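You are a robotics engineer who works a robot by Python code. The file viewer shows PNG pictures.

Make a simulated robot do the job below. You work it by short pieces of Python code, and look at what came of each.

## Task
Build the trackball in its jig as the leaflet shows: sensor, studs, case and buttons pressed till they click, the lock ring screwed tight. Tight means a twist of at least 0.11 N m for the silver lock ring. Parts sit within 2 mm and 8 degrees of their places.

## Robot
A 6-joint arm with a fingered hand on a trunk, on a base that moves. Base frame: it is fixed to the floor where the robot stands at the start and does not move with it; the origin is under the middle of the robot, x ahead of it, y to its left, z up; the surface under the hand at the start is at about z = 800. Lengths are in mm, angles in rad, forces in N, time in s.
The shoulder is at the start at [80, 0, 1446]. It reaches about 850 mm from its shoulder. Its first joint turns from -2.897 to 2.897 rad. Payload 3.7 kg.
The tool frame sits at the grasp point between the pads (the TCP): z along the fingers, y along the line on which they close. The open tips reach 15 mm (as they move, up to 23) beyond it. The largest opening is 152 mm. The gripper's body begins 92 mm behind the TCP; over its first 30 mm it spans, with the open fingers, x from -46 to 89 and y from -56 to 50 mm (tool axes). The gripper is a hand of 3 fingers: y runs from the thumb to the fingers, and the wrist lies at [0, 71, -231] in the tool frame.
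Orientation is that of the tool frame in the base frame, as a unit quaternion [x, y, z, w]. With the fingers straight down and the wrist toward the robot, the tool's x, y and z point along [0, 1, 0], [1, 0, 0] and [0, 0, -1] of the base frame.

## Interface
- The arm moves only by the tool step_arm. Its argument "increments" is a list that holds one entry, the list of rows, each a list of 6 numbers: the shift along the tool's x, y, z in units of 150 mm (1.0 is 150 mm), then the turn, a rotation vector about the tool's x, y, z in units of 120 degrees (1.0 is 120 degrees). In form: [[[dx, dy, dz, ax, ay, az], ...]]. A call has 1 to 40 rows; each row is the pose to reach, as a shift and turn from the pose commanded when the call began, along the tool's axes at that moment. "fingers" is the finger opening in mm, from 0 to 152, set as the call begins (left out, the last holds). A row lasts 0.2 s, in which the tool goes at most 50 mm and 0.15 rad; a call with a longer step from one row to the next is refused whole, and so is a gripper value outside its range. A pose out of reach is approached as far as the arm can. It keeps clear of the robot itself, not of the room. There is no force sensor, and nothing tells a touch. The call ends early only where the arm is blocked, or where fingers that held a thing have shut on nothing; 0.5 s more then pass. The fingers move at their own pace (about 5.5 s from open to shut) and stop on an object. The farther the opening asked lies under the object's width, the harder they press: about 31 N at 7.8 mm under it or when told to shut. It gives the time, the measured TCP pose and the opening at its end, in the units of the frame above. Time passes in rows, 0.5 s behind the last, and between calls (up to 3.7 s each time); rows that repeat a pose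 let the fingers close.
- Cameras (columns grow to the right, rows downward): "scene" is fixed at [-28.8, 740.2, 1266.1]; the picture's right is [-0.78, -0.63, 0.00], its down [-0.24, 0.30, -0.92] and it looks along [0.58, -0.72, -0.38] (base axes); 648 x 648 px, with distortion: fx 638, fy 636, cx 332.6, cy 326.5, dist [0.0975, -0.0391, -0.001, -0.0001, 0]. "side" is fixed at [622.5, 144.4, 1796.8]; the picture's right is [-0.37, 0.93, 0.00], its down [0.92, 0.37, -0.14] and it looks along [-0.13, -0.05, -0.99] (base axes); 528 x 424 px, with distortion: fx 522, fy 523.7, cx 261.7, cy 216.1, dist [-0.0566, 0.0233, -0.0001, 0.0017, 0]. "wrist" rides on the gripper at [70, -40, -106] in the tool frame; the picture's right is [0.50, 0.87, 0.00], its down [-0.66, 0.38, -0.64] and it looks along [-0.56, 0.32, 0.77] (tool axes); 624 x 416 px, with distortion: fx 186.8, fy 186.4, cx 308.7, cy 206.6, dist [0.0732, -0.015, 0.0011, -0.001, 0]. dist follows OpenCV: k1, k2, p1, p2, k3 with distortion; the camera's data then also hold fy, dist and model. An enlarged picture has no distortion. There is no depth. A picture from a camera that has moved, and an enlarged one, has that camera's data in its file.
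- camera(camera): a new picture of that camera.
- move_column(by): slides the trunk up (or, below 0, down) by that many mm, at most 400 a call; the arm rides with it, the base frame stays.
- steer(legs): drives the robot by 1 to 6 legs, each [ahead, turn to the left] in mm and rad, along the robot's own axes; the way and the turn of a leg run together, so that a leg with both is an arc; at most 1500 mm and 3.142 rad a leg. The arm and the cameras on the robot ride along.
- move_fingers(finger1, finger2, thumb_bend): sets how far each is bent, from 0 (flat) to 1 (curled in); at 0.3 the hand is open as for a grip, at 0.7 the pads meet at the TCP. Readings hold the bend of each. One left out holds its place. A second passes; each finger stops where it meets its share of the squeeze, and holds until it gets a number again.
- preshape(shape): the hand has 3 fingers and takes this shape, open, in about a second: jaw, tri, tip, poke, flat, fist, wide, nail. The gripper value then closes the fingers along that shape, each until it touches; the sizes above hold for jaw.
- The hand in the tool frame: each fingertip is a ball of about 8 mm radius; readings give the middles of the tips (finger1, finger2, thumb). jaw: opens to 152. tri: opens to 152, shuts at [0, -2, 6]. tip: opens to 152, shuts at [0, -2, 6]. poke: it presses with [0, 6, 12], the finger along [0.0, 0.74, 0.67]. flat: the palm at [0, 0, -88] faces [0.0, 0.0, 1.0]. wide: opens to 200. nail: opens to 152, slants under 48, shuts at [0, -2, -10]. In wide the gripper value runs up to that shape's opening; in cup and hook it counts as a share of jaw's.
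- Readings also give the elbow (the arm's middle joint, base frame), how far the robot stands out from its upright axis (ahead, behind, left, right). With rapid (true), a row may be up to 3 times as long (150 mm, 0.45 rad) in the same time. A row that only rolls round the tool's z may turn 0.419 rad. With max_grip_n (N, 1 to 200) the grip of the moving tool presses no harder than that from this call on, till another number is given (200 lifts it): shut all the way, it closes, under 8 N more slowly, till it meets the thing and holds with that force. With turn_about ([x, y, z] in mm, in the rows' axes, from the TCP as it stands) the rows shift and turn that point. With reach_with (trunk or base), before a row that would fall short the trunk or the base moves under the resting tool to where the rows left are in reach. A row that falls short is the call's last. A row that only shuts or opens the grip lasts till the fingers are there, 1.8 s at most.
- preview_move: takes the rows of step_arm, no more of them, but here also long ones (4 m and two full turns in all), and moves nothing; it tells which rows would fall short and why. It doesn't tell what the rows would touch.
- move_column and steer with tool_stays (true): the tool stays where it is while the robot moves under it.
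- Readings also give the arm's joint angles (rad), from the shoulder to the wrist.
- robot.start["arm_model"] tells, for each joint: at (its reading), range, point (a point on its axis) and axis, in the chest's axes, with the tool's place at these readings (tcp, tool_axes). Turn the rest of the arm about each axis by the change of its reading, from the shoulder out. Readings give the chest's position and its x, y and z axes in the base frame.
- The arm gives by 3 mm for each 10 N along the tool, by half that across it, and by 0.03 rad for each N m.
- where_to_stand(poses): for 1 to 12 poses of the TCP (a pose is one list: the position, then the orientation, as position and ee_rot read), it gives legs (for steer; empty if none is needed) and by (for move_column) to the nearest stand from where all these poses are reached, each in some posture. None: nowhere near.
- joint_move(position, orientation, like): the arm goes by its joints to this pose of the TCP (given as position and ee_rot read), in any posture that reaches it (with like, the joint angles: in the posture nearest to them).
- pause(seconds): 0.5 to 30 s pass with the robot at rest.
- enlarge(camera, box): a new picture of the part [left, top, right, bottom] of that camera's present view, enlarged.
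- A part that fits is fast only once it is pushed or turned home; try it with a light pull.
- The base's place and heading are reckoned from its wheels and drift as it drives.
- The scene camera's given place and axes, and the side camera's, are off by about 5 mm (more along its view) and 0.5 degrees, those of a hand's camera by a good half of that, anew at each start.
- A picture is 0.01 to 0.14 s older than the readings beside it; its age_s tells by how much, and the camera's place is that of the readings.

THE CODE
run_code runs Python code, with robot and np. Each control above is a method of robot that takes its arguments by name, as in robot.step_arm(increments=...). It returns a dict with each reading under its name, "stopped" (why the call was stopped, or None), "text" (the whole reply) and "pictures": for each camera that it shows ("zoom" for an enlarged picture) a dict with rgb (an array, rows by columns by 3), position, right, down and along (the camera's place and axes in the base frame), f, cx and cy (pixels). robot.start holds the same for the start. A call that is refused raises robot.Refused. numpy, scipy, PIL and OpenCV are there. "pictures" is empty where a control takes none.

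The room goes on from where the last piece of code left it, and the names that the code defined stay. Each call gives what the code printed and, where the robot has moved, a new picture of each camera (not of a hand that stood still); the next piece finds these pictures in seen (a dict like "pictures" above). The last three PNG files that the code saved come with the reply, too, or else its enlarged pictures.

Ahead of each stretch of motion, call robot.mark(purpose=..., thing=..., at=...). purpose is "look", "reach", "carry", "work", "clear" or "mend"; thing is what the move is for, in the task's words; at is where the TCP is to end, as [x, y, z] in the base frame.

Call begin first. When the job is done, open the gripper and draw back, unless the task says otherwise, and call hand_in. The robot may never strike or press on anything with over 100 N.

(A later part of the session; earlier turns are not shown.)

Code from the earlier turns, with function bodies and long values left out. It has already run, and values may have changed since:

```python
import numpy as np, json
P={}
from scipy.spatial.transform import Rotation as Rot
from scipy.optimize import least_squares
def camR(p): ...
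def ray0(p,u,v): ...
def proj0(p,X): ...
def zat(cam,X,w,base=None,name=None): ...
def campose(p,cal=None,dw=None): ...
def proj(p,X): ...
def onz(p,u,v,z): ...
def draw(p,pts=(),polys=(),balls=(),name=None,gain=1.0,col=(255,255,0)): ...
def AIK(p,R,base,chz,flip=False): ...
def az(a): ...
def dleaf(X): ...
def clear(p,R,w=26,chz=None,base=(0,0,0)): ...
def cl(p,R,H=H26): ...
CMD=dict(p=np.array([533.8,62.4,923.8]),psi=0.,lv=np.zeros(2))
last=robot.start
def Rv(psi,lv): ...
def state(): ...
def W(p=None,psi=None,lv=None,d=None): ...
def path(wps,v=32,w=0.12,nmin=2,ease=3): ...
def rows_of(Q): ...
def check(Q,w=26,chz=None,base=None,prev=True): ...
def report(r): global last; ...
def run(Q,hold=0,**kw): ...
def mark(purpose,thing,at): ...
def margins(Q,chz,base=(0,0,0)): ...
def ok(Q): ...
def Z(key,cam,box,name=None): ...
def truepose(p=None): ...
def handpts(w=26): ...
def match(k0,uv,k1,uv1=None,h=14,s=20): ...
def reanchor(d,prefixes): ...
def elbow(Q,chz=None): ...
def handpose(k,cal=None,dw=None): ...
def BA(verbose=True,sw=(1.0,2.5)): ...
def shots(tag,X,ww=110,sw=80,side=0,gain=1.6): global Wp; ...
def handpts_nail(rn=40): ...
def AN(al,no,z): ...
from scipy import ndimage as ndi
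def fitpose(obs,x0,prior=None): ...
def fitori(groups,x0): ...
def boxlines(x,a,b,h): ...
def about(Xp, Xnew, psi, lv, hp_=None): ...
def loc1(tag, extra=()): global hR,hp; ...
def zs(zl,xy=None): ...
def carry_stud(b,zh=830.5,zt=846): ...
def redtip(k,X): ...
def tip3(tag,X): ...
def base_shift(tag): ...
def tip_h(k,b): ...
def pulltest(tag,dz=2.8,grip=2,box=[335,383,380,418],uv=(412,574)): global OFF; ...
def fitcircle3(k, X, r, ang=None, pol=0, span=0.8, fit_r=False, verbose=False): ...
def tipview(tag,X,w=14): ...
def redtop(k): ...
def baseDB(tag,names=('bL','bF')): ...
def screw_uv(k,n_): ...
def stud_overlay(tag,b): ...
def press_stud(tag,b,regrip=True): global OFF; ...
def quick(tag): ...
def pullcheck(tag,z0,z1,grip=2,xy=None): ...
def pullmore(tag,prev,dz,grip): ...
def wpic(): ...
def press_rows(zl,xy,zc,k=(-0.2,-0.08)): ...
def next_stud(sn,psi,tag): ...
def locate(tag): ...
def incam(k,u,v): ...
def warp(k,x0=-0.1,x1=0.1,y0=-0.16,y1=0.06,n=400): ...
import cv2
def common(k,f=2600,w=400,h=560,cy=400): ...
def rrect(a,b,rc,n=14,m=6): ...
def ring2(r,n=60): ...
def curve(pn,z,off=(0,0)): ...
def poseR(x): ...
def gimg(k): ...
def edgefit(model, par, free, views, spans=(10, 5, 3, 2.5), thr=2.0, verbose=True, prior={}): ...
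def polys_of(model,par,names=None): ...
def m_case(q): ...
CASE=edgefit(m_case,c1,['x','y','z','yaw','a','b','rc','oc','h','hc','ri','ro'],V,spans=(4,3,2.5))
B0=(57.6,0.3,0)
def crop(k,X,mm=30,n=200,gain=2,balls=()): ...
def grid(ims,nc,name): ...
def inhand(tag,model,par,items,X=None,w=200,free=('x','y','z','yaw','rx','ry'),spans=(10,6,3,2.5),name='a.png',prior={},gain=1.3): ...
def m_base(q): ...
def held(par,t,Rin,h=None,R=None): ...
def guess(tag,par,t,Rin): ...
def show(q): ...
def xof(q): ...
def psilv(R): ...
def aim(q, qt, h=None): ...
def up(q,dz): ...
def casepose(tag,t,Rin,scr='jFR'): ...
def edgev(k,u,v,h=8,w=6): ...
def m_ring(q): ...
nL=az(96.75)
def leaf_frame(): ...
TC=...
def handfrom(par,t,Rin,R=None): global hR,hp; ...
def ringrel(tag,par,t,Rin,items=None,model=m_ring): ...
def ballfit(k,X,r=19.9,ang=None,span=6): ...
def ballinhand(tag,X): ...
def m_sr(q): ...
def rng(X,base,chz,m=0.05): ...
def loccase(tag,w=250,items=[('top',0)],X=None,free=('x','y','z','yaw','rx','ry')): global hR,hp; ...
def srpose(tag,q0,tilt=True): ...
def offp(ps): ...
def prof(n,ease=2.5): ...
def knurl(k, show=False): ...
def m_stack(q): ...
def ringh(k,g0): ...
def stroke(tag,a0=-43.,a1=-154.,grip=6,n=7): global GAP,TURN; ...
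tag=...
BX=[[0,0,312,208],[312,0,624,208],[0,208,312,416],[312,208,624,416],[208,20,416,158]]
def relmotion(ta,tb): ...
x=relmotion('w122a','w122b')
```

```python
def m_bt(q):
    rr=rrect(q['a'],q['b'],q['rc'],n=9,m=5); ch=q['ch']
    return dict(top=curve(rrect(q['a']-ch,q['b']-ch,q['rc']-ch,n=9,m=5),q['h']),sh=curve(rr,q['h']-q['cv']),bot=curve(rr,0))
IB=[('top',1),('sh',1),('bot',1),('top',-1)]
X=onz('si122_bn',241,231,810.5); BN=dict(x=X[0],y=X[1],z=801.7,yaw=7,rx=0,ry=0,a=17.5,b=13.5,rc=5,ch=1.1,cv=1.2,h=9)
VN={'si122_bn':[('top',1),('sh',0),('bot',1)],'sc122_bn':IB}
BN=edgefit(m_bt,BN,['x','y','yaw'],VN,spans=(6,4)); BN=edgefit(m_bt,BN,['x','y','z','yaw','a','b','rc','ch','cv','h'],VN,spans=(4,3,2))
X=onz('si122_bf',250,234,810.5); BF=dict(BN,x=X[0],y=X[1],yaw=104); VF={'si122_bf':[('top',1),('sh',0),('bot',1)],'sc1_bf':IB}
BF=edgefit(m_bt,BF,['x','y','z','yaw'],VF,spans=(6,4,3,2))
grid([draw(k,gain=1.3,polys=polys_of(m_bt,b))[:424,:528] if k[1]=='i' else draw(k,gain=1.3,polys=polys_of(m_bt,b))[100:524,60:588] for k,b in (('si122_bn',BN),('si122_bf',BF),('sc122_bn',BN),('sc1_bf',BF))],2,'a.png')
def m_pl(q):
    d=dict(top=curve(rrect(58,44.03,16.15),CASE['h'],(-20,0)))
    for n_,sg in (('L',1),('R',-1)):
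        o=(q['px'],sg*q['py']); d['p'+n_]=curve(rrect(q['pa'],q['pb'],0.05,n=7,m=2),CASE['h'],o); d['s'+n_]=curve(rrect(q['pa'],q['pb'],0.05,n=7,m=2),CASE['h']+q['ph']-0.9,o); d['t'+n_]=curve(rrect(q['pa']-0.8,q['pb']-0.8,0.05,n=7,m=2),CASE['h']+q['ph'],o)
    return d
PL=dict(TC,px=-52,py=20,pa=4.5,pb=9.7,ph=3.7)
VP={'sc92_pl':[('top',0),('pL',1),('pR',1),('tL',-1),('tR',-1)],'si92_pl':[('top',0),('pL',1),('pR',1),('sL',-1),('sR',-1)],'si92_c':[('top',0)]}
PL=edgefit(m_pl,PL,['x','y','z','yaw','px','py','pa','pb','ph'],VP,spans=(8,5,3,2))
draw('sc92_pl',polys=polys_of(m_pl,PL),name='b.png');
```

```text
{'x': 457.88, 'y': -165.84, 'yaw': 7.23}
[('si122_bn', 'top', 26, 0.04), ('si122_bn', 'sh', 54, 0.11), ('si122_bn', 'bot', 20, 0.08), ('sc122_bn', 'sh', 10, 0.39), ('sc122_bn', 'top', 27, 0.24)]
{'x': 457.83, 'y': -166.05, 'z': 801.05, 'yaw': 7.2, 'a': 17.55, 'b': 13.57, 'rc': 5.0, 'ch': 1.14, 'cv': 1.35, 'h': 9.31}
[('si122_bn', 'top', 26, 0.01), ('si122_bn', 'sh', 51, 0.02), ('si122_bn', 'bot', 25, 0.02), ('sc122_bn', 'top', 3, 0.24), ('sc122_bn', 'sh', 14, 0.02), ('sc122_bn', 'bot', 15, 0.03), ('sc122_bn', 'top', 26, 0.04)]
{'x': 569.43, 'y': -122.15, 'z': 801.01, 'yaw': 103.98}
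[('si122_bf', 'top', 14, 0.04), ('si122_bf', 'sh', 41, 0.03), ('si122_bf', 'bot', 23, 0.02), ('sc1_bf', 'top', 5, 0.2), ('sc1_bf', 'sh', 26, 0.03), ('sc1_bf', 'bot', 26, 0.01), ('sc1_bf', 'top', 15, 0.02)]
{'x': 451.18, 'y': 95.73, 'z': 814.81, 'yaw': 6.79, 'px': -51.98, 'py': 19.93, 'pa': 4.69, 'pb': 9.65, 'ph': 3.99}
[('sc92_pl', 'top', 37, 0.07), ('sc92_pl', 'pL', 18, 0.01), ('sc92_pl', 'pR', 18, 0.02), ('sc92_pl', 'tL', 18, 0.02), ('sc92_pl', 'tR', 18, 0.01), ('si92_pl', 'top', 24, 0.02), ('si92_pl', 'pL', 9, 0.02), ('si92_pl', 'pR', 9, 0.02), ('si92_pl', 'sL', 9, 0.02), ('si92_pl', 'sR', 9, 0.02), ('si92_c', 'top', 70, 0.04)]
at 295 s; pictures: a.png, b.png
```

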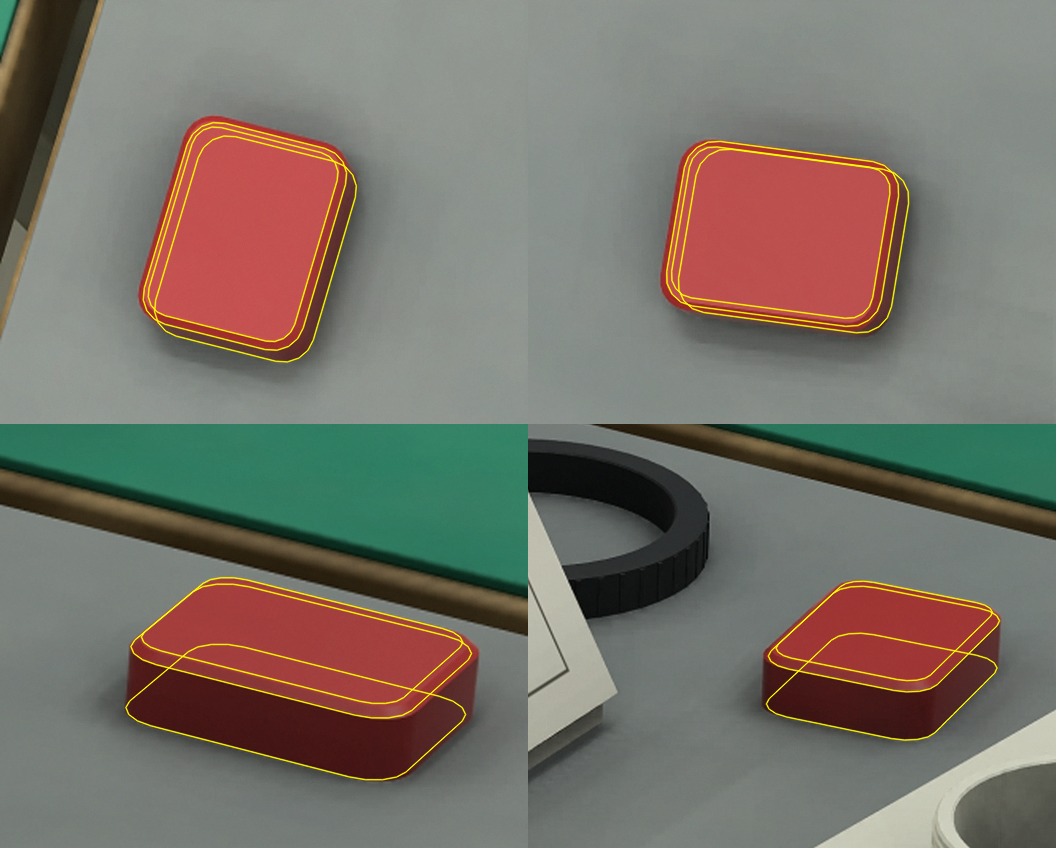

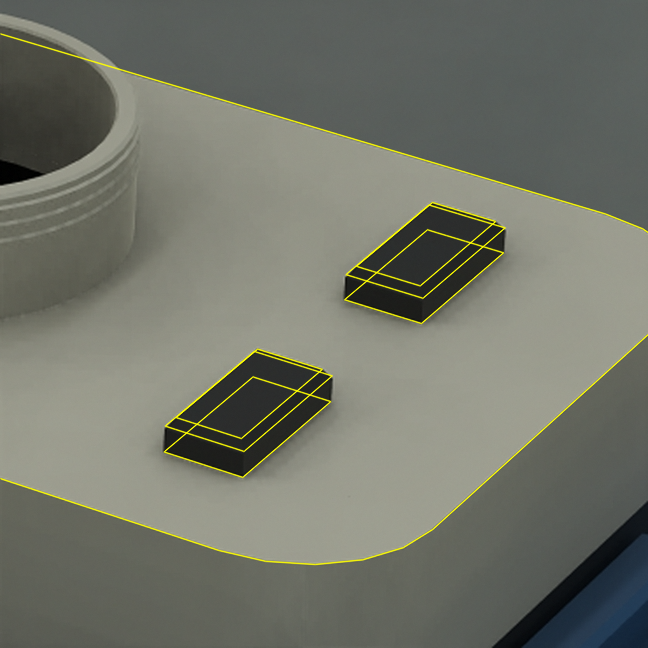

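```python
from scipy.spatial import ConvexHull
def redpts(k):
    rgb=ndi.gaussian_filter(P[k]['rgb'].astype(float),(0.8,0.8,0)); red=rgb[...,0]-0.5*(rgb[...,1]+rgb[...,2]); m=(red>0.22*rgb.sum(2)/1.5)&(red>12)
    m=ndi.binary_opening(ndi.binary_fill_holes(m),iterations=2); teal=ndi.binary_dilation((rgb[...,1]-rgb[...,0]>0.22*rgb[...,1])&(rgb[...,2]-rgb[...,0]>0.15*rgb[...,1])&(rgb[...,1]-rgb[...,0]>6),iterations=6)
    cs,_=cv2.findContours(m.astype(np.uint8),cv2.RETR_EXTERNAL,cv2.CHAIN_APPROX_NONE); pts=np.vstack([c[:,0] for c in cs if len(c)>40])[::2]
    h,w=m.shape; pts=pts[(pts.min(1)>6)&(pts[:,0]<w-7)&(pts[:,1]<h-7)]; pts=pts[~teal[pts[:,1],pts[:,0]]]
    sm=ndi.gaussian_filter(m.astype(float),2.5); gy,gx=np.gradient(sm); nn=-np.c_[gx[pts[:,1],pts[:,0]],gy[pts[:,1],pts[:,0]]]; nn/=np.linalg.norm(nn,axis=1)[:,None]+1e-9
    t=np.linspace(-3.5,3.5,29); S=pts[:,None]+t[None,:,None]*nn[:,None]; I=np.stack([ndi.map_coordinates(rgb[...,c],[S[...,1],S[...,0]],order=1) for c in range(3)])
    d=np.linalg.norm(np.gradient(I,axis=2),axis=0); d=np.clip(d-0.5*d.max(1)[:,None],0,None); return pts+((d@t)/(d.sum(1)+1e-9))[:,None]*nn
def silfit(par,free,keys,model=m_bt,gates=(3,1.2,0.6),prior={},verbose=True):
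    par=dict(par); p0=dict(par); E={k:redpts(k) for k in keys}
    def res(q,k,e):
        X=np.vstack(polys_of(model,q)); H_=ConvexHull(proj(P[k],X)).equations; return (e@H_[:,:2].T+H_[:,2]).max(1)*np.linalg.norm(X[0]-campose(P[k])[0])/P[k]['f']
    for g in gates:
        Es={k:e[np.abs(res(par,k,e))<g] for k,e in E.items()}
        def f(v): q=dict(par); q.update(zip(free,v)); return np.r_[np.concatenate([res(q,k,e) for k,e in Es.items()]),[(q[a]-p0[a])*w for a,w in prior.items()]]
        s=least_squares(f,[par[a] for a in free],loss='soft_l1',f_scale=g/6,diff_step=None,x_scale=1.0); par.update(zip(free,s.x))
    if verbose: print({a:round(float(par[a]),2) for a in free},[(k,len(e),round(float(np.median(np.abs(res(par,k,e)))),2)) for k,e in Es.items()])
    return par
BN=silfit(dict(BN,a=18,b=14,h=9,z=801.7,ch=1.2,cv=1.2,x=457.4,y=-166.2),['x','y','yaw','a','b','h','rc','z'],['si122_bn','sc122_bn'])
BF=silfit(dict(BN,x=569.5,y=-122.4,yaw=104),['x','y','yaw','a','b','h','z'],['si122_bf','sc1_bf'])
grid([draw(k,gain=1.3,polys=polys_of(m_bt,b))[:424,:528] if k[1]=='i' else draw(k,gain=1.3,polys=polys_of(m_bt,b))[100:524,60:588] for k,b in (('si122_bn',BN),('si122_bf',BF),('sc122_bn',BN),('sc1_bf',BF))],2,'a.png')
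print([k for k in last.keys()])
```

```text
{'x': 457.49, 'y': -166.52, 'yaw': 7.28, 'a': 18.05, 'b': 14.05, 'h': 8.93, 'rc': 5.2, 'z': 801.09} [('si122_bn', 344, 0.05), ('sc122_bn', 415, 0.04)]
{'x': 569.67, 'y': -122.54, 'yaw': 103.95, 'a': 18.06, 'b': 13.81, 'h': 8.98, 'z': 801.04} [('si122_bf', 354, 0.07), ('sc1_bf', 288, 0.09)]
['stopped', 'text', 'time', 'position', 'ee_rot', 'width', 'shape', 'bend', 'fingertips', 'joint angles', 'elbow', "joints allow a turn about the tool's z of", 'trunk travel left (down, up)', 'robot x, y, heading', 'stands out', 'chest position', 'chest axes', 'pictures']
at 295 s; pictures: a.png
```

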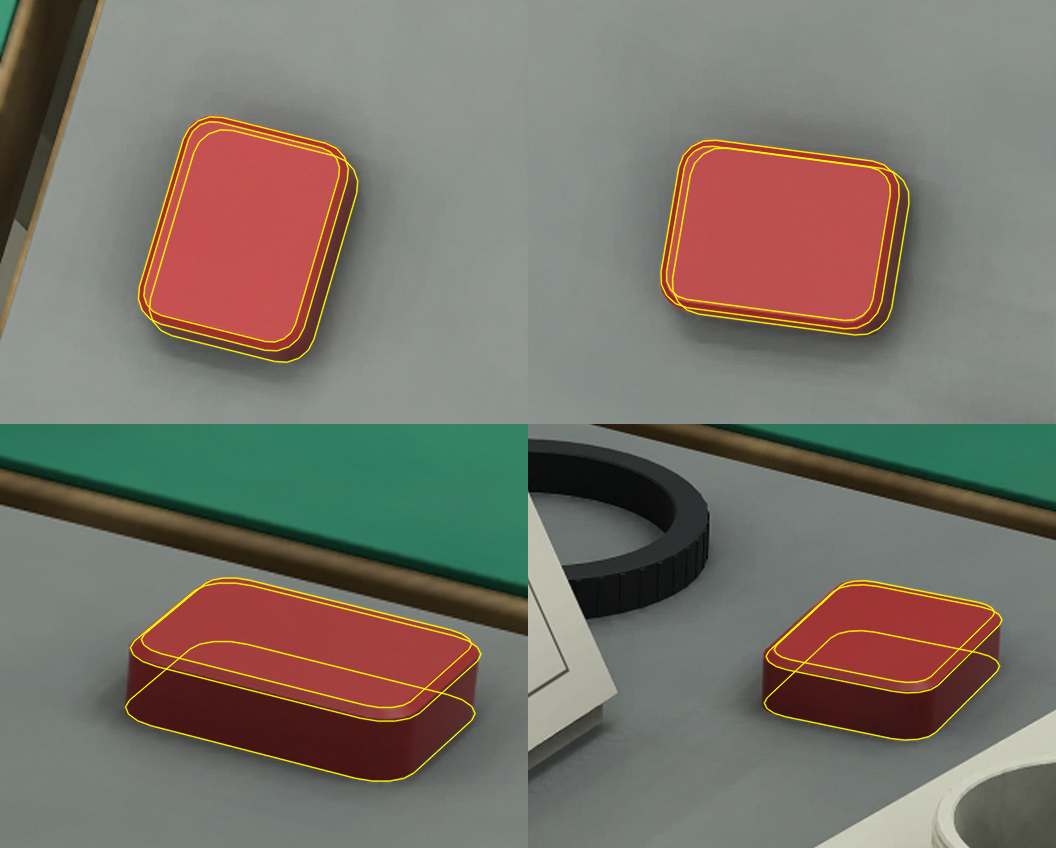

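```python
BN.update(a=18,b=14,h=9,rc=5); BF.update(a=18,b=14,h=9,rc=5)
EX=6.5
gN=np.r_[np.array([BN['x'],BN['y']])+EX*az(BN['yaw'])[:2],816]; pN=BN['yaw']-180
gF=np.r_[np.array([BF['x'],BF['y']])-EX*az(BF['yaw'])[:2],816]; pF=BF['yaw']-240
def slot(c,sg,dz=0): X=np.array(xof(c)[:3])+poseR(xof(c))@[-52,sg*20,CASE['h']+dz]; return dict(BN,x=X[0],y=X[1],z=X[2],yaw=c['yaw']+90,rx=0,ry=0)
sR=np.array(xof(slot(TC,-1))[:3])+6*nL+[0,0,15]; sL=np.array(xof(slot(TC,1))[:3])-6*nL+[0,0,15]
for chz in (1471,1455,1440,1425):
    print(chz,[[round(float(AIK(X+[0,0,dz],Rv(ps,[0,0]),B0,chz)[1]),2) for dz in (-3,45)] for X,ps in ((gN,pN),(sR,-83.2),(gF,pF),(sL,-143.2))])
print(cl(gF,Rv(pF,[0,0]),handpts(50)))
print([onz('si122_bn',u,v,801.3) for u,v in ((103,0),(0,350))], gN[:2]+31*az(pN+60)[:2], gF[:2]+65*az(pF+60)[:2],[onz('si90_br',u,v,801.3) for u,v in ((135,0),(5,424))])
```

```text
1471 [[0.79, 0.73], [0.41, 0.27], [0.06, 0.39], [0.33, 0.27]]
1455 [[0.81, 0.7], [0.37, 0.23], [0.18, 0.5], [0.31, 0.25]]
1440 [[0.77, 0.67], [0.32, 0.18], [0.28, 0.6], [0.29, 0.24]]
1425 [[0.73, 0.64], [0.28, 0.14], [0.38, 0.65], [0.27, 0.22]]
(np.float64(-3.6075995163095254), array([ -0., -59., -45.]))
[array([ 428.16, -206.42,  801.3 ]), array([ 489.27, -198.28,  801.3 ])] [ 451.96 -194.29] [ 586.9  -191.93] [array([ 588.  , -187.16,  801.3 ]), array([ 732.17, -169.6 ,  801.3 ])]
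at 295 s; pictures: none, as the robot has not moved
```

```python
gF=np.r_[np.array([BF['x'],BF['y']])+EX*az(BF['yaw'])[:2],816]; pF=BF['yaw']-180; pN=BN['yaw']-60
H=handpts(48)
def cl3(p,R,H):
    d=dleaf(H[:,:3]@R.T+p)-H[:,3]; out=[]
    for nm,m in (('body',np.arange(len(H))<730),('cam',(H[:,0]>45)&(H[:,1]<-20)),('thumb',(np.arange(len(H))>=730)&(np.abs(H[:,0])<1)&(H[:,1]<0)),('f1',(np.arange(len(H))>=730)&(H[:,0]>1)&(H[:,1]>0))): out.append((nm,round(float(d[m].min()),1)))
    return out
for dp in (-10,0,10,20): print(dp,cl3(gF,Rv(pF+dp,[0,0]),H))
for chz in (1478,1471,1460,1450):
    print(chz,[[round(float(AIK(X+[0,0,dz],Rv(ps,[0,0]),B0,chz)[1]),2) for dz in (-3,10,25,45)] for X,ps in ((gF,pF),(gN,pN))])
# where the wrist camera's housing is, from two pictures
Z('sc122_h','scene',[290,230,420,360]); draw('sc122_h',gain=2,name='a.png',balls=[(handpose('w122b_0')[0]+handpose('w122b_0')[1]@h_[:3],h_[3]) for h_ in H[(H[:,0]>45)&(H[:,1]<-20)]])
Z('si122_h','side',[205,165,305,245]); draw('si122_h',gain=2,name='b.png',balls=[(handpose('w122b_0')[0]+handpose('w122b_0')[1]@h_[:3],h_[3]) for h_ in H[(H[:,0]>45)&(H[:,1]<-20)]]);
```

```text
-10 [('body', 34.2), ('cam', 1.6), ('thumb', 13.3), ('f1', 36.4)]
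0 [('body', 34.2), ('cam', 8.9), ('thumb', 18.8), ('f1', 31.5)]
10 [('body', 34.2), ('cam', 18.0), ('thumb', 24.2), ('f1', 26.1)]
20 [('body', 34.2), ('cam', 27.9), ('thumb', 29.4), ('f1', 18.9)]
1478 [[-0.44, -0.35, -0.25, -0.12], [-0.05, 0.04, 0.15, 0.03]]
1471 [[-0.39, -0.3, -0.21, -0.08], [0.0, 0.09, 0.11, -0.0]]
1460 [[-0.32, -0.23, -0.14, -0.01], [0.08, 0.13, 0.04, -0.06]]
1450 [[-0.25, -0.17, -0.08, 0.05], [0.15, 0.07, -0.01, -0.1]]
at 295 s; pictures: a.png, b.png
```

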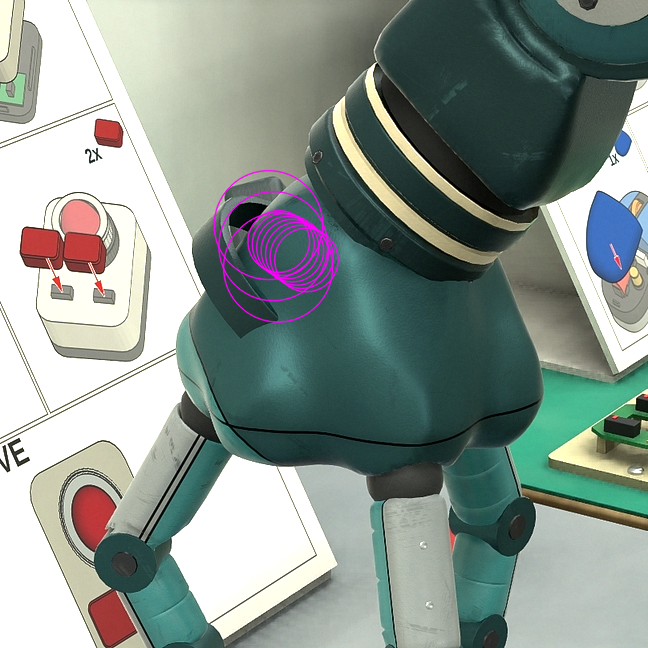

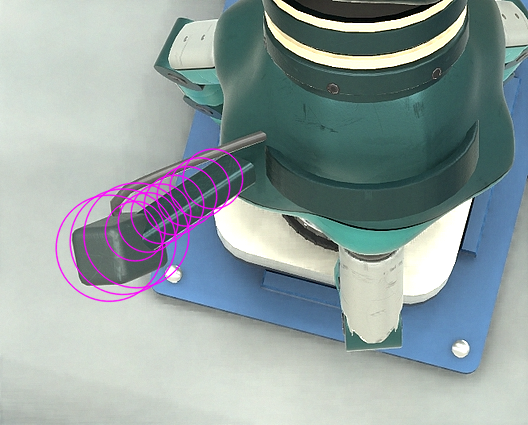

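```python
OFF=np.array([0,-0.3,1.8]); lv0=np.array([-0.15,0.2])
Q=path([W(d=[0,-1,24],psi=-152),W([453,55,893],-135),W([462,-140,862],-64),W(np.r_[gN[:2],841]+OFF,pN,lv0)],v=30,w=0.14); print(len(Q),margins(Q,1471,B0).round(2)); print(Q[:6].round(1)); assert ok(Q)
mark('reach','button',gN); r=run(Q)
r=robot.move_column(by=-14); CMD['p']=CMD['p']+[0,0,-14]; report(r)
def btn(tag,par,free=('x','y','z','yaw'),w=110,prior={},gates=(4,1.5,0.6)):
    kf,k=f'w{tag}_f',f'w{tag}_c'; P[kf]=P.get(kf) or wpic(); P[k]=zat('wrist',np.array(xof(par)[:3])+[0,0,5],w,P[kf]); q=silfit(par,list(free),[k],prior=prior,gates=gates); draw(k,polys=polys_of(m_bt,q),name='a.png',gain=1.4)
    h,R=handpose(kf); return q,R.T@(np.array(xof(q)[:3])-h),R.T@poseR(xof(q))
q,t_,R_=btn(123,BN); handfrom(BN,t_,R_)
P['sc123_pl']=zat('scene',[399,90,838],50); P['si123_pl']=zat('side',[399,90,838],44); P['si123_c']=zat('side',[432,94,836],80); P['sc123_c']=zat('scene',[432,94,830],110)
PL2=edgefit(m_pl,PL,['x','y','z','yaw'],{k.replace('92','123'):v for k,v in VP.items()},spans=(8,5,3,2)); draw('sc123_c',name='b.png',gain=1.6);
```

```text
16 [0.11 0.19 0.44 0.67 0.72 0.6  0.48 0.36 0.26 0.17 0.1  0.04 0.01 0.02 0.06 0.1 ]
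[[ 451.    96.1  868.8 -153.8   -0.2    0.3]
 [ 451.1   93.6  885.6 -150.9   -0.2    0.3]
 [ 452.    75.9  891.3 -143.3   -0.2    0.3]
 [ 452.9   56.9  893.  -135.8   -0.2    0.3]
 [ 453.8   37.5  892.2 -128.2   -0.2    0.3]
 [ 454.7   16.9  890.4 -120.7   -0.2    0.3]]
t 298.9 stopped None pos [ 462.5 -167.1  839.1] meas-cmd [-1.44 -1.1  -3.7 ] rot err deg [ 0.24 -0.32 -0.08] w 58.0 chest [60.1, -0.3, 1471.7] base [57.6, 0.3, -0.001]
   tips [[32.9, 18.6, 6.1], [-32.9, 19.0, 7.1], [-0.3, -37.1, 7.3]] bend [0.54, 0.54, 0.55] q [0.55, 0.478, 0.0, 0.778, 0.257, -1.904, 0.374]
t 299.8 stopped None pos [ 463.1 -166.2  825.5] meas-cmd [-0.84 -0.2  -3.3 ] rot err deg [ 0.2  -0.21 -0.3 ] w 58.0 chest [60.9, -0.3, 1457.8] base [57.6, 0.3, -0.001]
   tips [[32.9, 18.6, 6.1], [-32.9, 19.0, 7.1], [-0.3, -37.1, 7.3]] bend [0.54, 0.54, 0.55] q [0.548, 0.482, 0.0, 0.77, 0.257, -1.897, 0.377]
{'x': 459.21, 'y': -167.52, 'z': 801.2, 'yaw': 7.18} [('w123_c', 350, 0.02)]
hand [ 463.87 -164.65  826.1 ] cmd-hand [ 0.07 -1.35  2.7 ] rot [ 0.24 -0.29 -0.24]
{'x': 450.89, 'y': 95.83, 'z': 814.81, 'yaw': 6.13}
[('sc123_pl', 'top', 34, 0.07), ('sc123_pl', 'pL', 18, 0.01), ('sc123_pl', 'pR', 18, 0.02), ('sc123_pl', 'tL', 18, 0.01), ('sc123_pl', 'tR', 18, 0.01), ('si123_pl', 'top', 24, 0.02), ('si123_pl', 'pL', 9, 0.04), ('si123_pl', 'pR', 9, 0.01), ('si123_pl', 'sL', 9, 0.02), ('si123_pl', 'sR', 9, 0.02), ('si123_c', 'top', 69, 0.04)]
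at 300 s; pictures: scene, wrist, side, a.png, b.png
```

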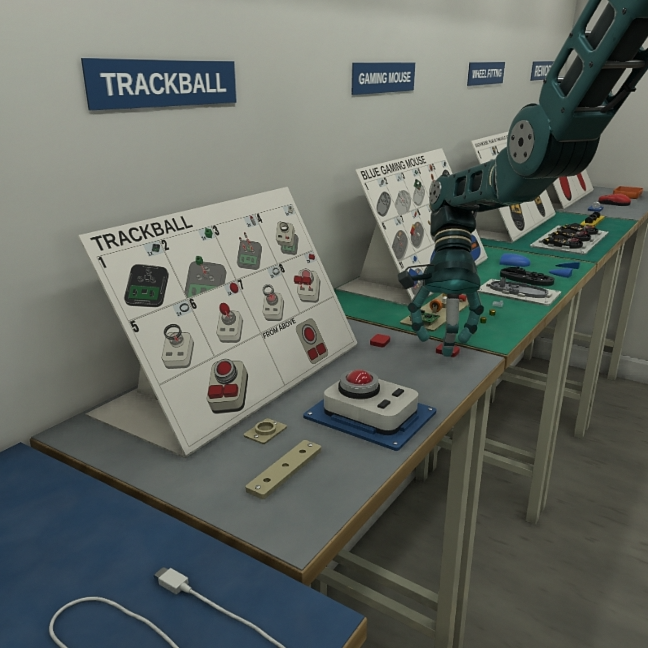

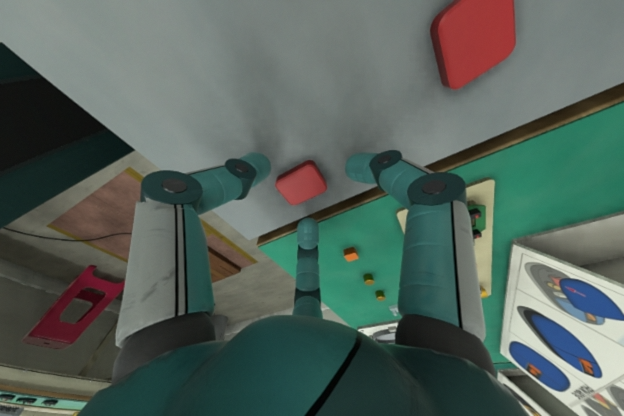

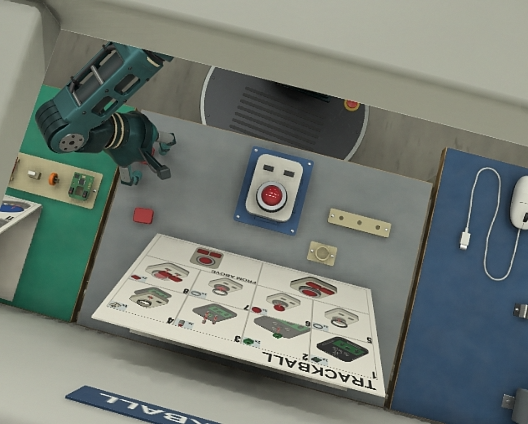

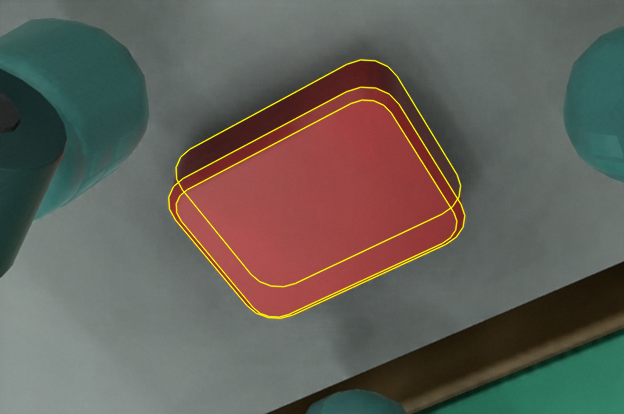

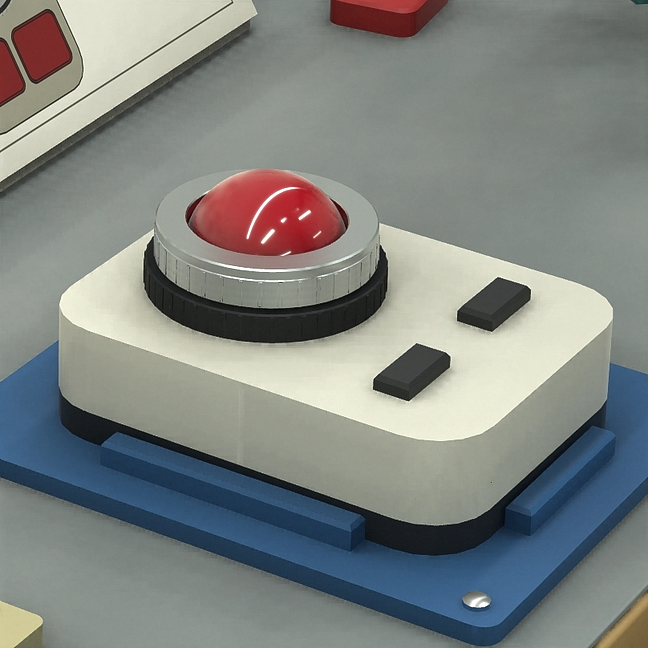

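```python
TC.update(x=PL2['x'],y=PL2['y'],yaw=PL2['yaw'])
r=robot.move_fingers(finger1=0.40,finger2=0.58,thumb_bend=0.58); report(r); print(r['text'][:400])
OFF=np.array([0.1,-1.1,2.3])
r=run(zs([822.5,818.5,816.1],gN))
q,t_,R_=btn(124,BN); handfrom(BN,t_,R_); print(t_)
P['sc124_c']=zat('scene',gN,60); draw('sc124_c',name='b.png',gain=1.6);
```

```text
t 301.1 stopped None pos [ 463.  -166.2  825.5] meas-cmd [-0.94 -0.2  -3.3 ] rot err deg [ 0.31 -0.18 -0.3 ] w 61.6 chest [61.0, -0.4, 1457.8] base [57.6, 0.3, -0.001]
   tips [[47.1, 26.6, 8.6], [-28.1, 16.6, 6.4], [-0.1, -33.4, 7.1]] bend [0.45, 0.57, 0.57] q [0.548, 0.482, 0.0, 0.77, 0.257, -1.897, 0.377]
time: 301.1
position: [463.0, -166.2, 825.5]
ee_rot: [0.948, 0.317, 0.003, 0.0]
width: 61.6
shape: fingers
bend: [0.45, 0.57, 0.57]
fingertips: [[47.1, 26.6, 8.6], [-28.1, 16.6, 6.4], [-0.1, -33.4, 7.1]]
joint angles: [0.548, 0.482, 0.0, 0.77, 0.257, -1.897, 0.377]
elbow: [300.9, -100.4, 1173.3]
trunk travel left (down, up): [-818.0, 22.0]
robot x, y, heading: [57.6, 0.3, -0.001]
stands out: [505.
t 302.1 stopped None pos [ 461.8 -167.1  815.3] meas-cmd [-2.24 -0.3  -3.1 ] rot err deg [ 0.13 -0.36 -0.34] w 71.0 chest [60.5, -0.3, 1457.8] base [57.6, 0.3, -0.001]
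   tips [[56.2, 32.0, 5.3], [-28.1, 16.6, 6.4], [-0.1, -33.4, 7.1]] bend [0.4, 0.57, 0.57] q [0.552, 0.515, 0.0, 0.667, 0.25, -1.831, 0.358]
{'x': 458.39, 'y': -167.06, 'z': 802.3, 'yaw': 7.2} [('w124_c', 369, 0.03)]
hand [ 463.41 -166.    816.46] cmd-hand [ 0.62 -0.79  1.94] rot [ 0.15 -0.21 -0.21]
[-5.11 -3.23 15.33]
at 302 s; pictures: scene, wrist, side, a.png, b.png
```

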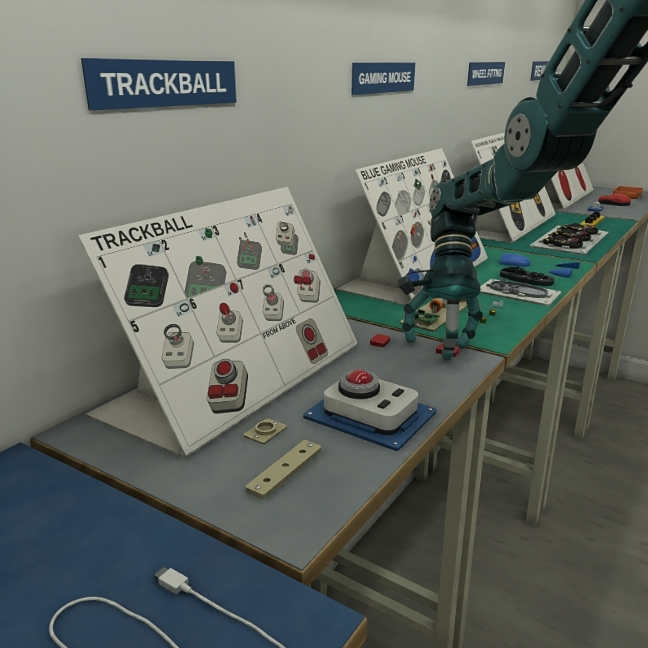

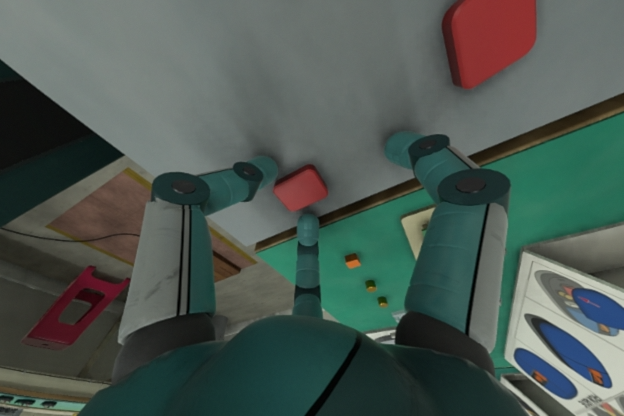

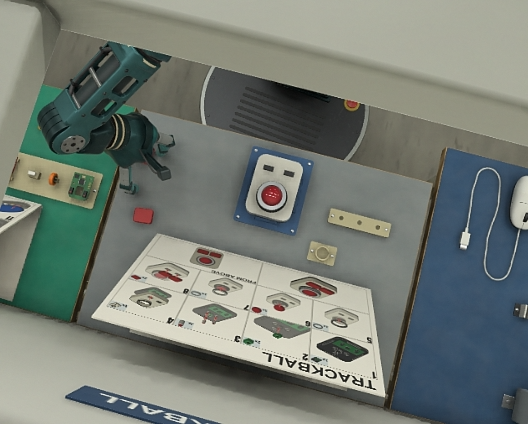

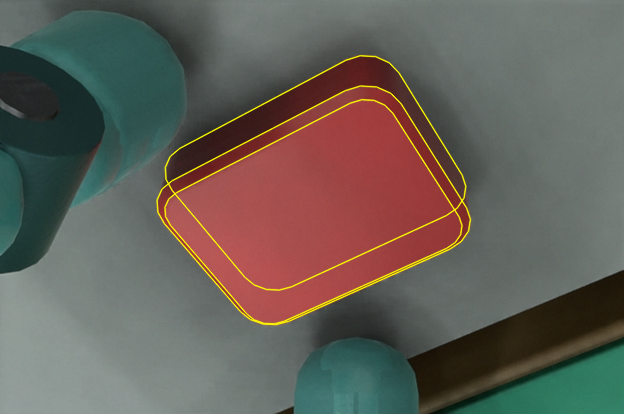

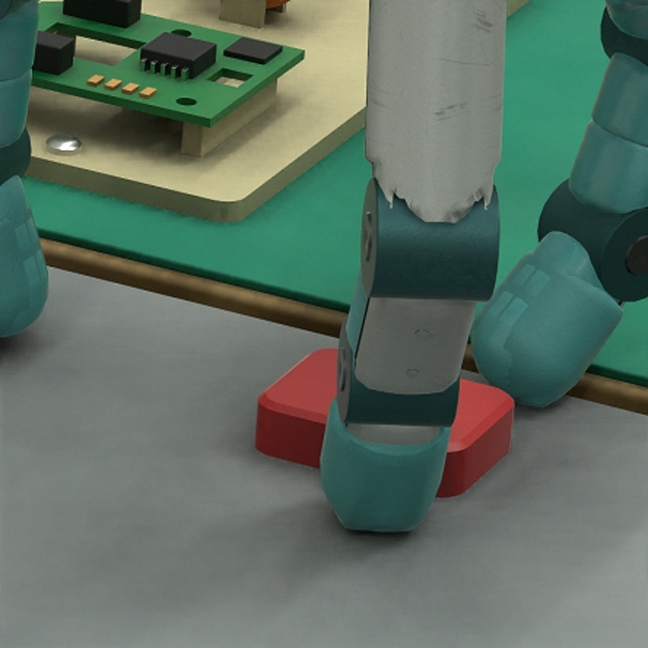

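```python
s=state(); r=run(np.array([s+[0.4,0.2,-0.9,0,0,0]]),max_grip_n=6)
r=robot.move_fingers(finger2=0.635,thumb_bend=0.635); report(r)
q,t_,R_=btn(125,BN,free=('x','y','z','yaw','rx','ry'),prior=dict(rx=0.1,ry=0.1)); print(t_)
P['sc125_c']=zat('scene',gN,60); draw('sc125_c',name='b.png',gain=1.6);
```

```text
t 302.8 stopped None pos [ 462.9 -166.9  815.6] meas-cmd [-1.54 -0.3  -1.9 ] rot err deg [ 0.2  -0.21 -0.34] w 71.1 chest [60.8, -0.3, 1457.8] base [57.6, 0.3, -0.001]
   tips [[56.2, 32.0, 5.3], [-28.4, 15.6, 5.5], [0.2, -33.0, 5.4]] bend [0.4, 0.58, 0.56] q [0.55, 0.52, 0.0, 0.654, 0.25, -1.824, 0.356]
t 303.7 stopped None pos [ 463.3 -166.1  816.8] meas-cmd [-1.14  0.5  -0.7 ] rot err deg [ 0.64 -0.07 -0.19] w 68.3 chest [58.5, 0.6, 1459.8] base [57.6, 0.3, -0.001]
   tips [[56.2, 32.0, 5.3], [-25.9, 14.9, 6.6], [0.1, -29.8, 7.5]] bend [0.4, 0.59, 0.61] q [0.552, 0.524, 0.0, 0.653, 0.253, -1.833, 0.354]
{'x': 457.43, 'y': -167.69, 'z': 802.5, 'yaw': 6.98, 'rx': -0.04, 'ry': 0.1} [('w125_c', 353, 0.02)]
[-5.66 -1.64 16.26]
at 304 s; pictures: scene, wrist, side, a.png, b.png
```

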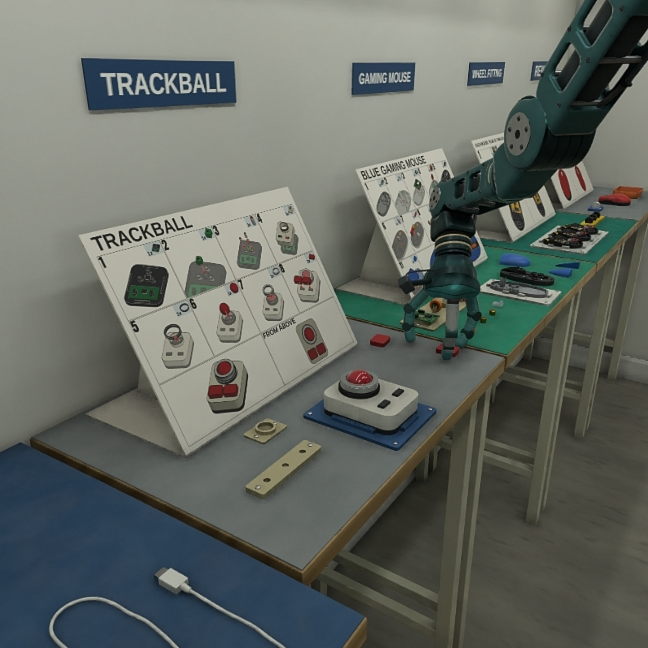

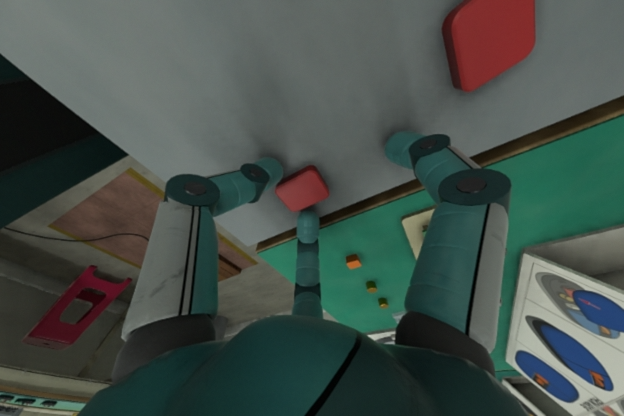

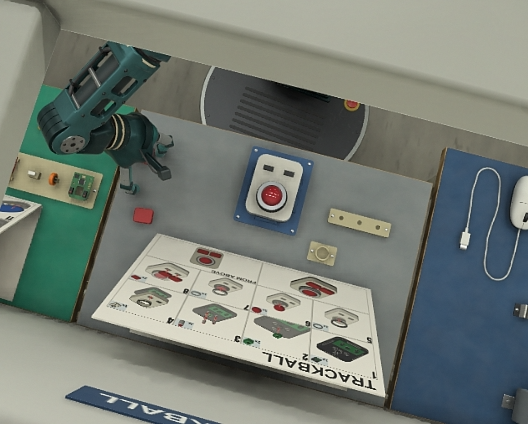

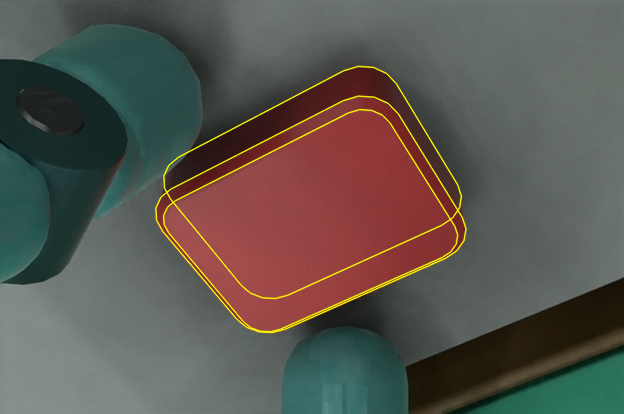

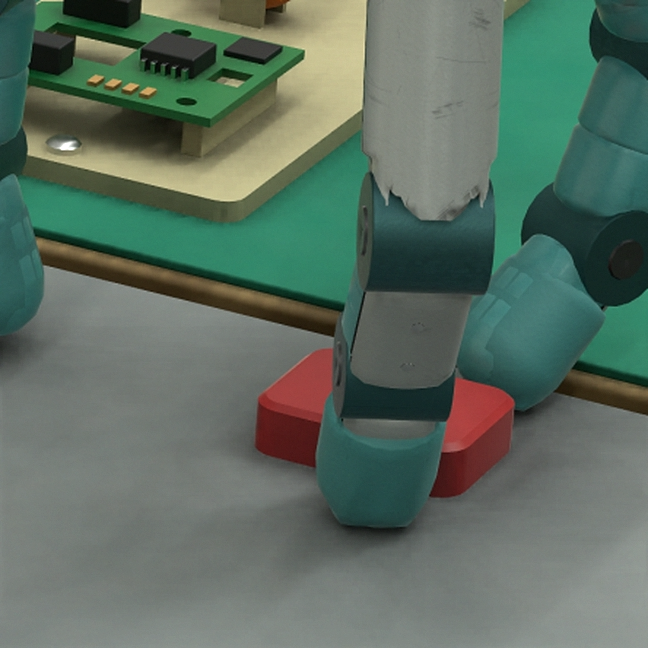

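```python
s=state(); r=run(np.array([s+[0,0,1.6,0,0,0]]))
q,t_,R_=btn(126,BN,free=('x','y','z','yaw','rx','ry'),prior=dict(rx=0.1,ry=0.1)); print(t_)
P['sc126_c']=zat('scene',gN,60); draw('sc126_c',name='b.png',gain=1.6);
```

```text
t 304.3 stopped None pos [ 463.7 -166.4  816.6] meas-cmd [-0.74  0.2  -2.5 ] rot err deg [ 0.42 -0.14 -0.34] w 68.3 chest [58.8, -0.7, 1457.5] base [57.6, 0.3, -0.001]
   tips [[56.2, 32.0, 5.3], [-25.9, 14.9, 6.6], [0.2, -29.0, 8.9]] bend [0.4, 0.59, 0.61] q [0.552, 0.517, 0.0, 0.667, 0.253, -1.838, 0.356]
{'x': 457.46, 'y': -167.79, 'z': 802.59, 'yaw': 7.01, 'rx': -0.02, 'ry': 0.03} [('w126_c', 348, 0.02)]
[-5.72 -2.15 16.04]
at 304 s; pictures: scene, wrist, side, a.png, b.png
```

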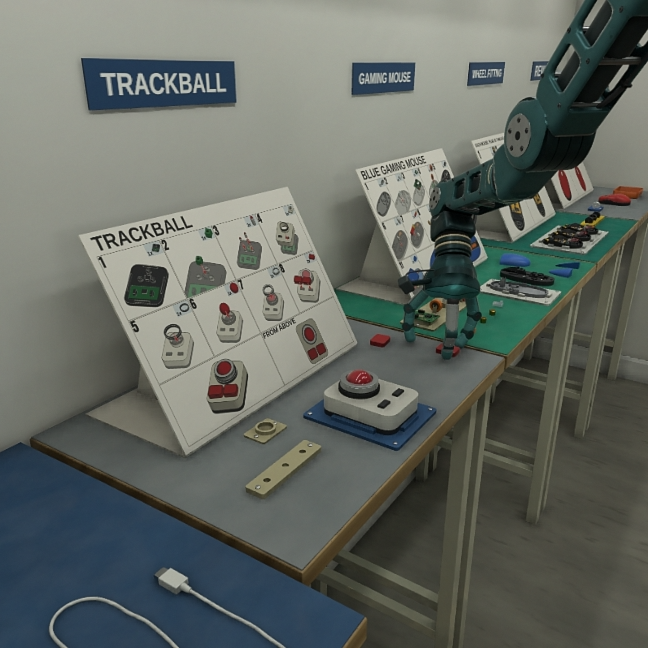

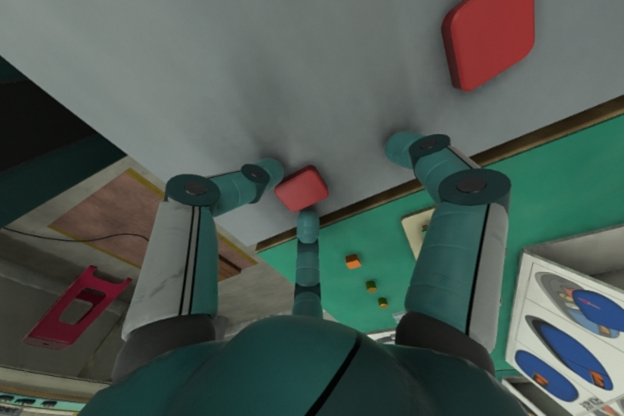

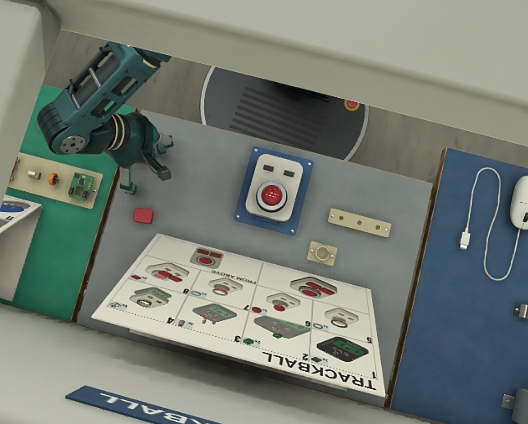

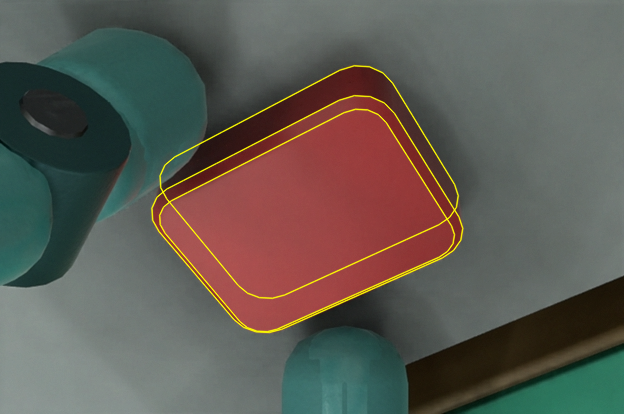

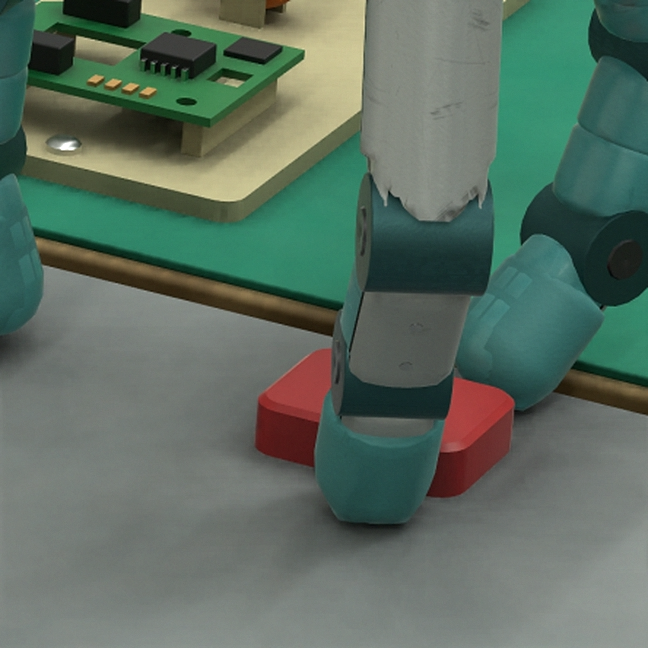

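```python
r=robot.move_fingers(finger2=0.612,thumb_bend=0.612); report(r)
q,t_,R_=btn(127,BN,free=('x','y','z','yaw','rx','ry'),prior=dict(rx=0.1,ry=0.1)); print(t_)
P['sc127_c']=zat('scene',gN,60); draw('sc127_c',name='b.png',gain=1.6);
```

```text
t 305.6 stopped None pos [ 463.5 -166.9  815.9] meas-cmd [-0.94 -0.3  -3.2 ] rot err deg [ 0.35 -0.28 -0.34] w 65.5 chest [58.9, -0.8, 1457.5] base [57.6, 0.3, -0.001]
   tips [[56.2, 32.0, 5.3], [-20.1, 11.8, 6.5], [-0.4, -24.6, 6.0]] bend [0.4, 0.62, 0.61] q [0.55, 0.515, 0.0, 0.667, 0.251, -1.833, 0.356]
{'x': 460.38, 'y': -166.61, 'z': 802.42, 'yaw': 6.7, 'rx': 0.31, 'ry': 0.17} [('w127_c', 274, 0.02)]
[-4.03 -1.92 15.19]
at 306 s; pictures: scene, wrist, side, a.png, b.png
```

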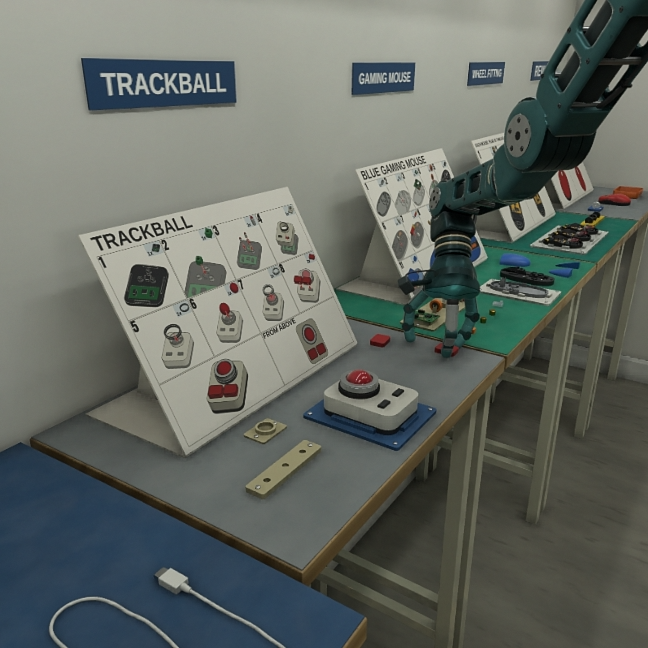

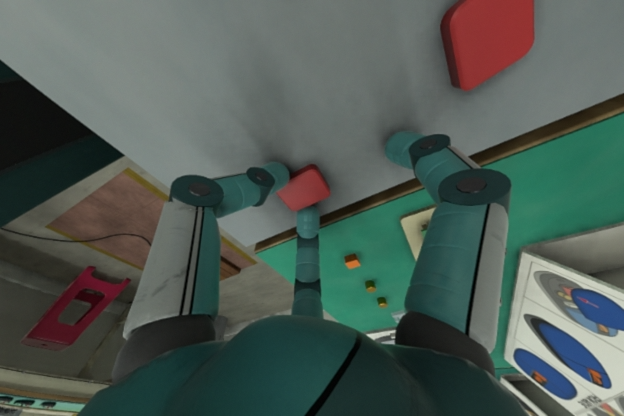

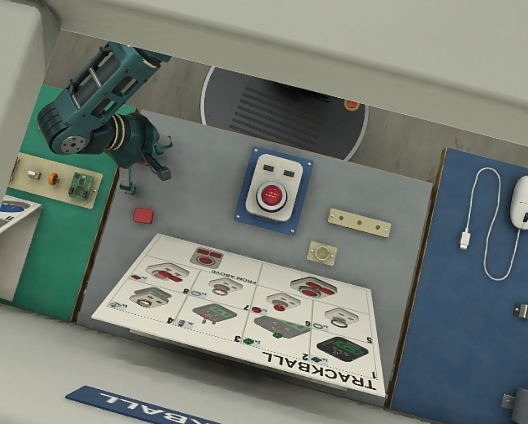

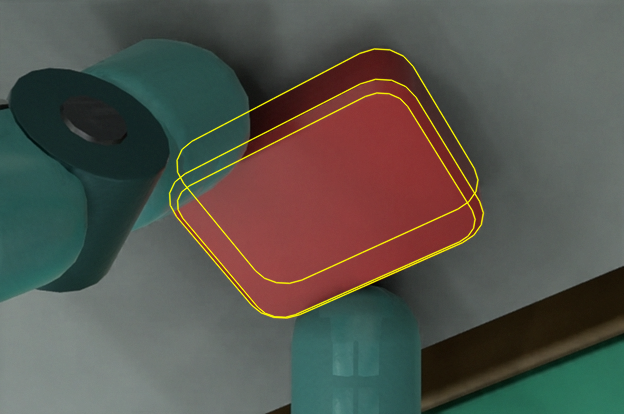

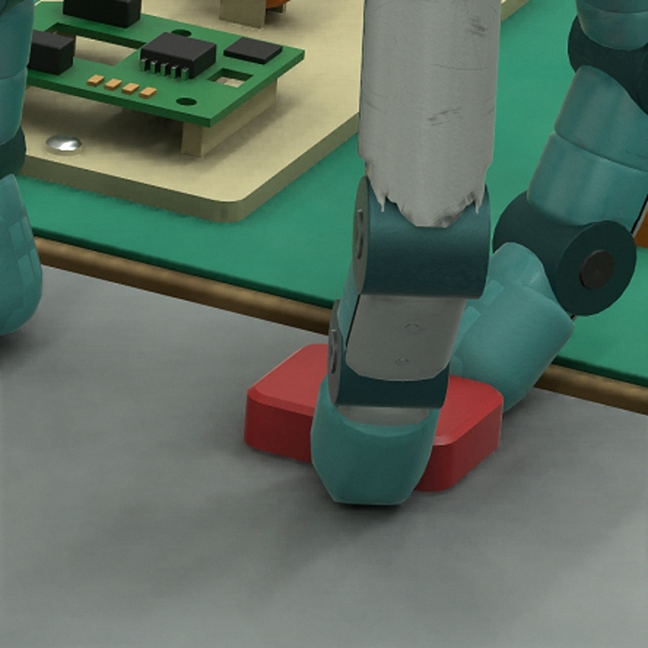

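```python
mark('carry','button',sL)
s=state(); r=run(np.array([s+[0,0,z,0,0,0] for z in (1.5,4,8)]))
F6=('x','y','z','yaw','rx','ry')
q,t2,R2=btn(128,guess(128,BN,t_,R_),free=F6,prior=dict(rx=0.05,ry=0.05)); print(t2)
P['sc128_c']=zat('scene',gN,60); draw('sc128_c',name='b.png',gain=1.6);
```

```text
t 306.6 stopped None pos [ 464.1 -166.7  824.1] meas-cmd [-0.34 -0.1  -3.  ] rot err deg [ 0.35 -0.28 -0.34] w 65.8 chest [59.1, -0.9, 1457.5] base [57.6, 0.3, -0.001]
   tips [[56.2, 32.0, 5.3], [-22.5, 12.7, 6.4], [-0.1, -26.3, 5.9]] bend [0.4, 0.61, 0.61] q [0.55, 0.489, 0.0, 0.75, 0.255, -1.885, 0.372]
{'x': 459.33, 'y': -169.81, 'z': 801.81, 'yaw': 1.64, 'rx': -0.35, 'ry': 0.41} [('w128_c', 302, 0.03)]
[-5.72  0.25 23.16]
at 307 s; pictures: scene, wrist, side, a.png, b.png
```

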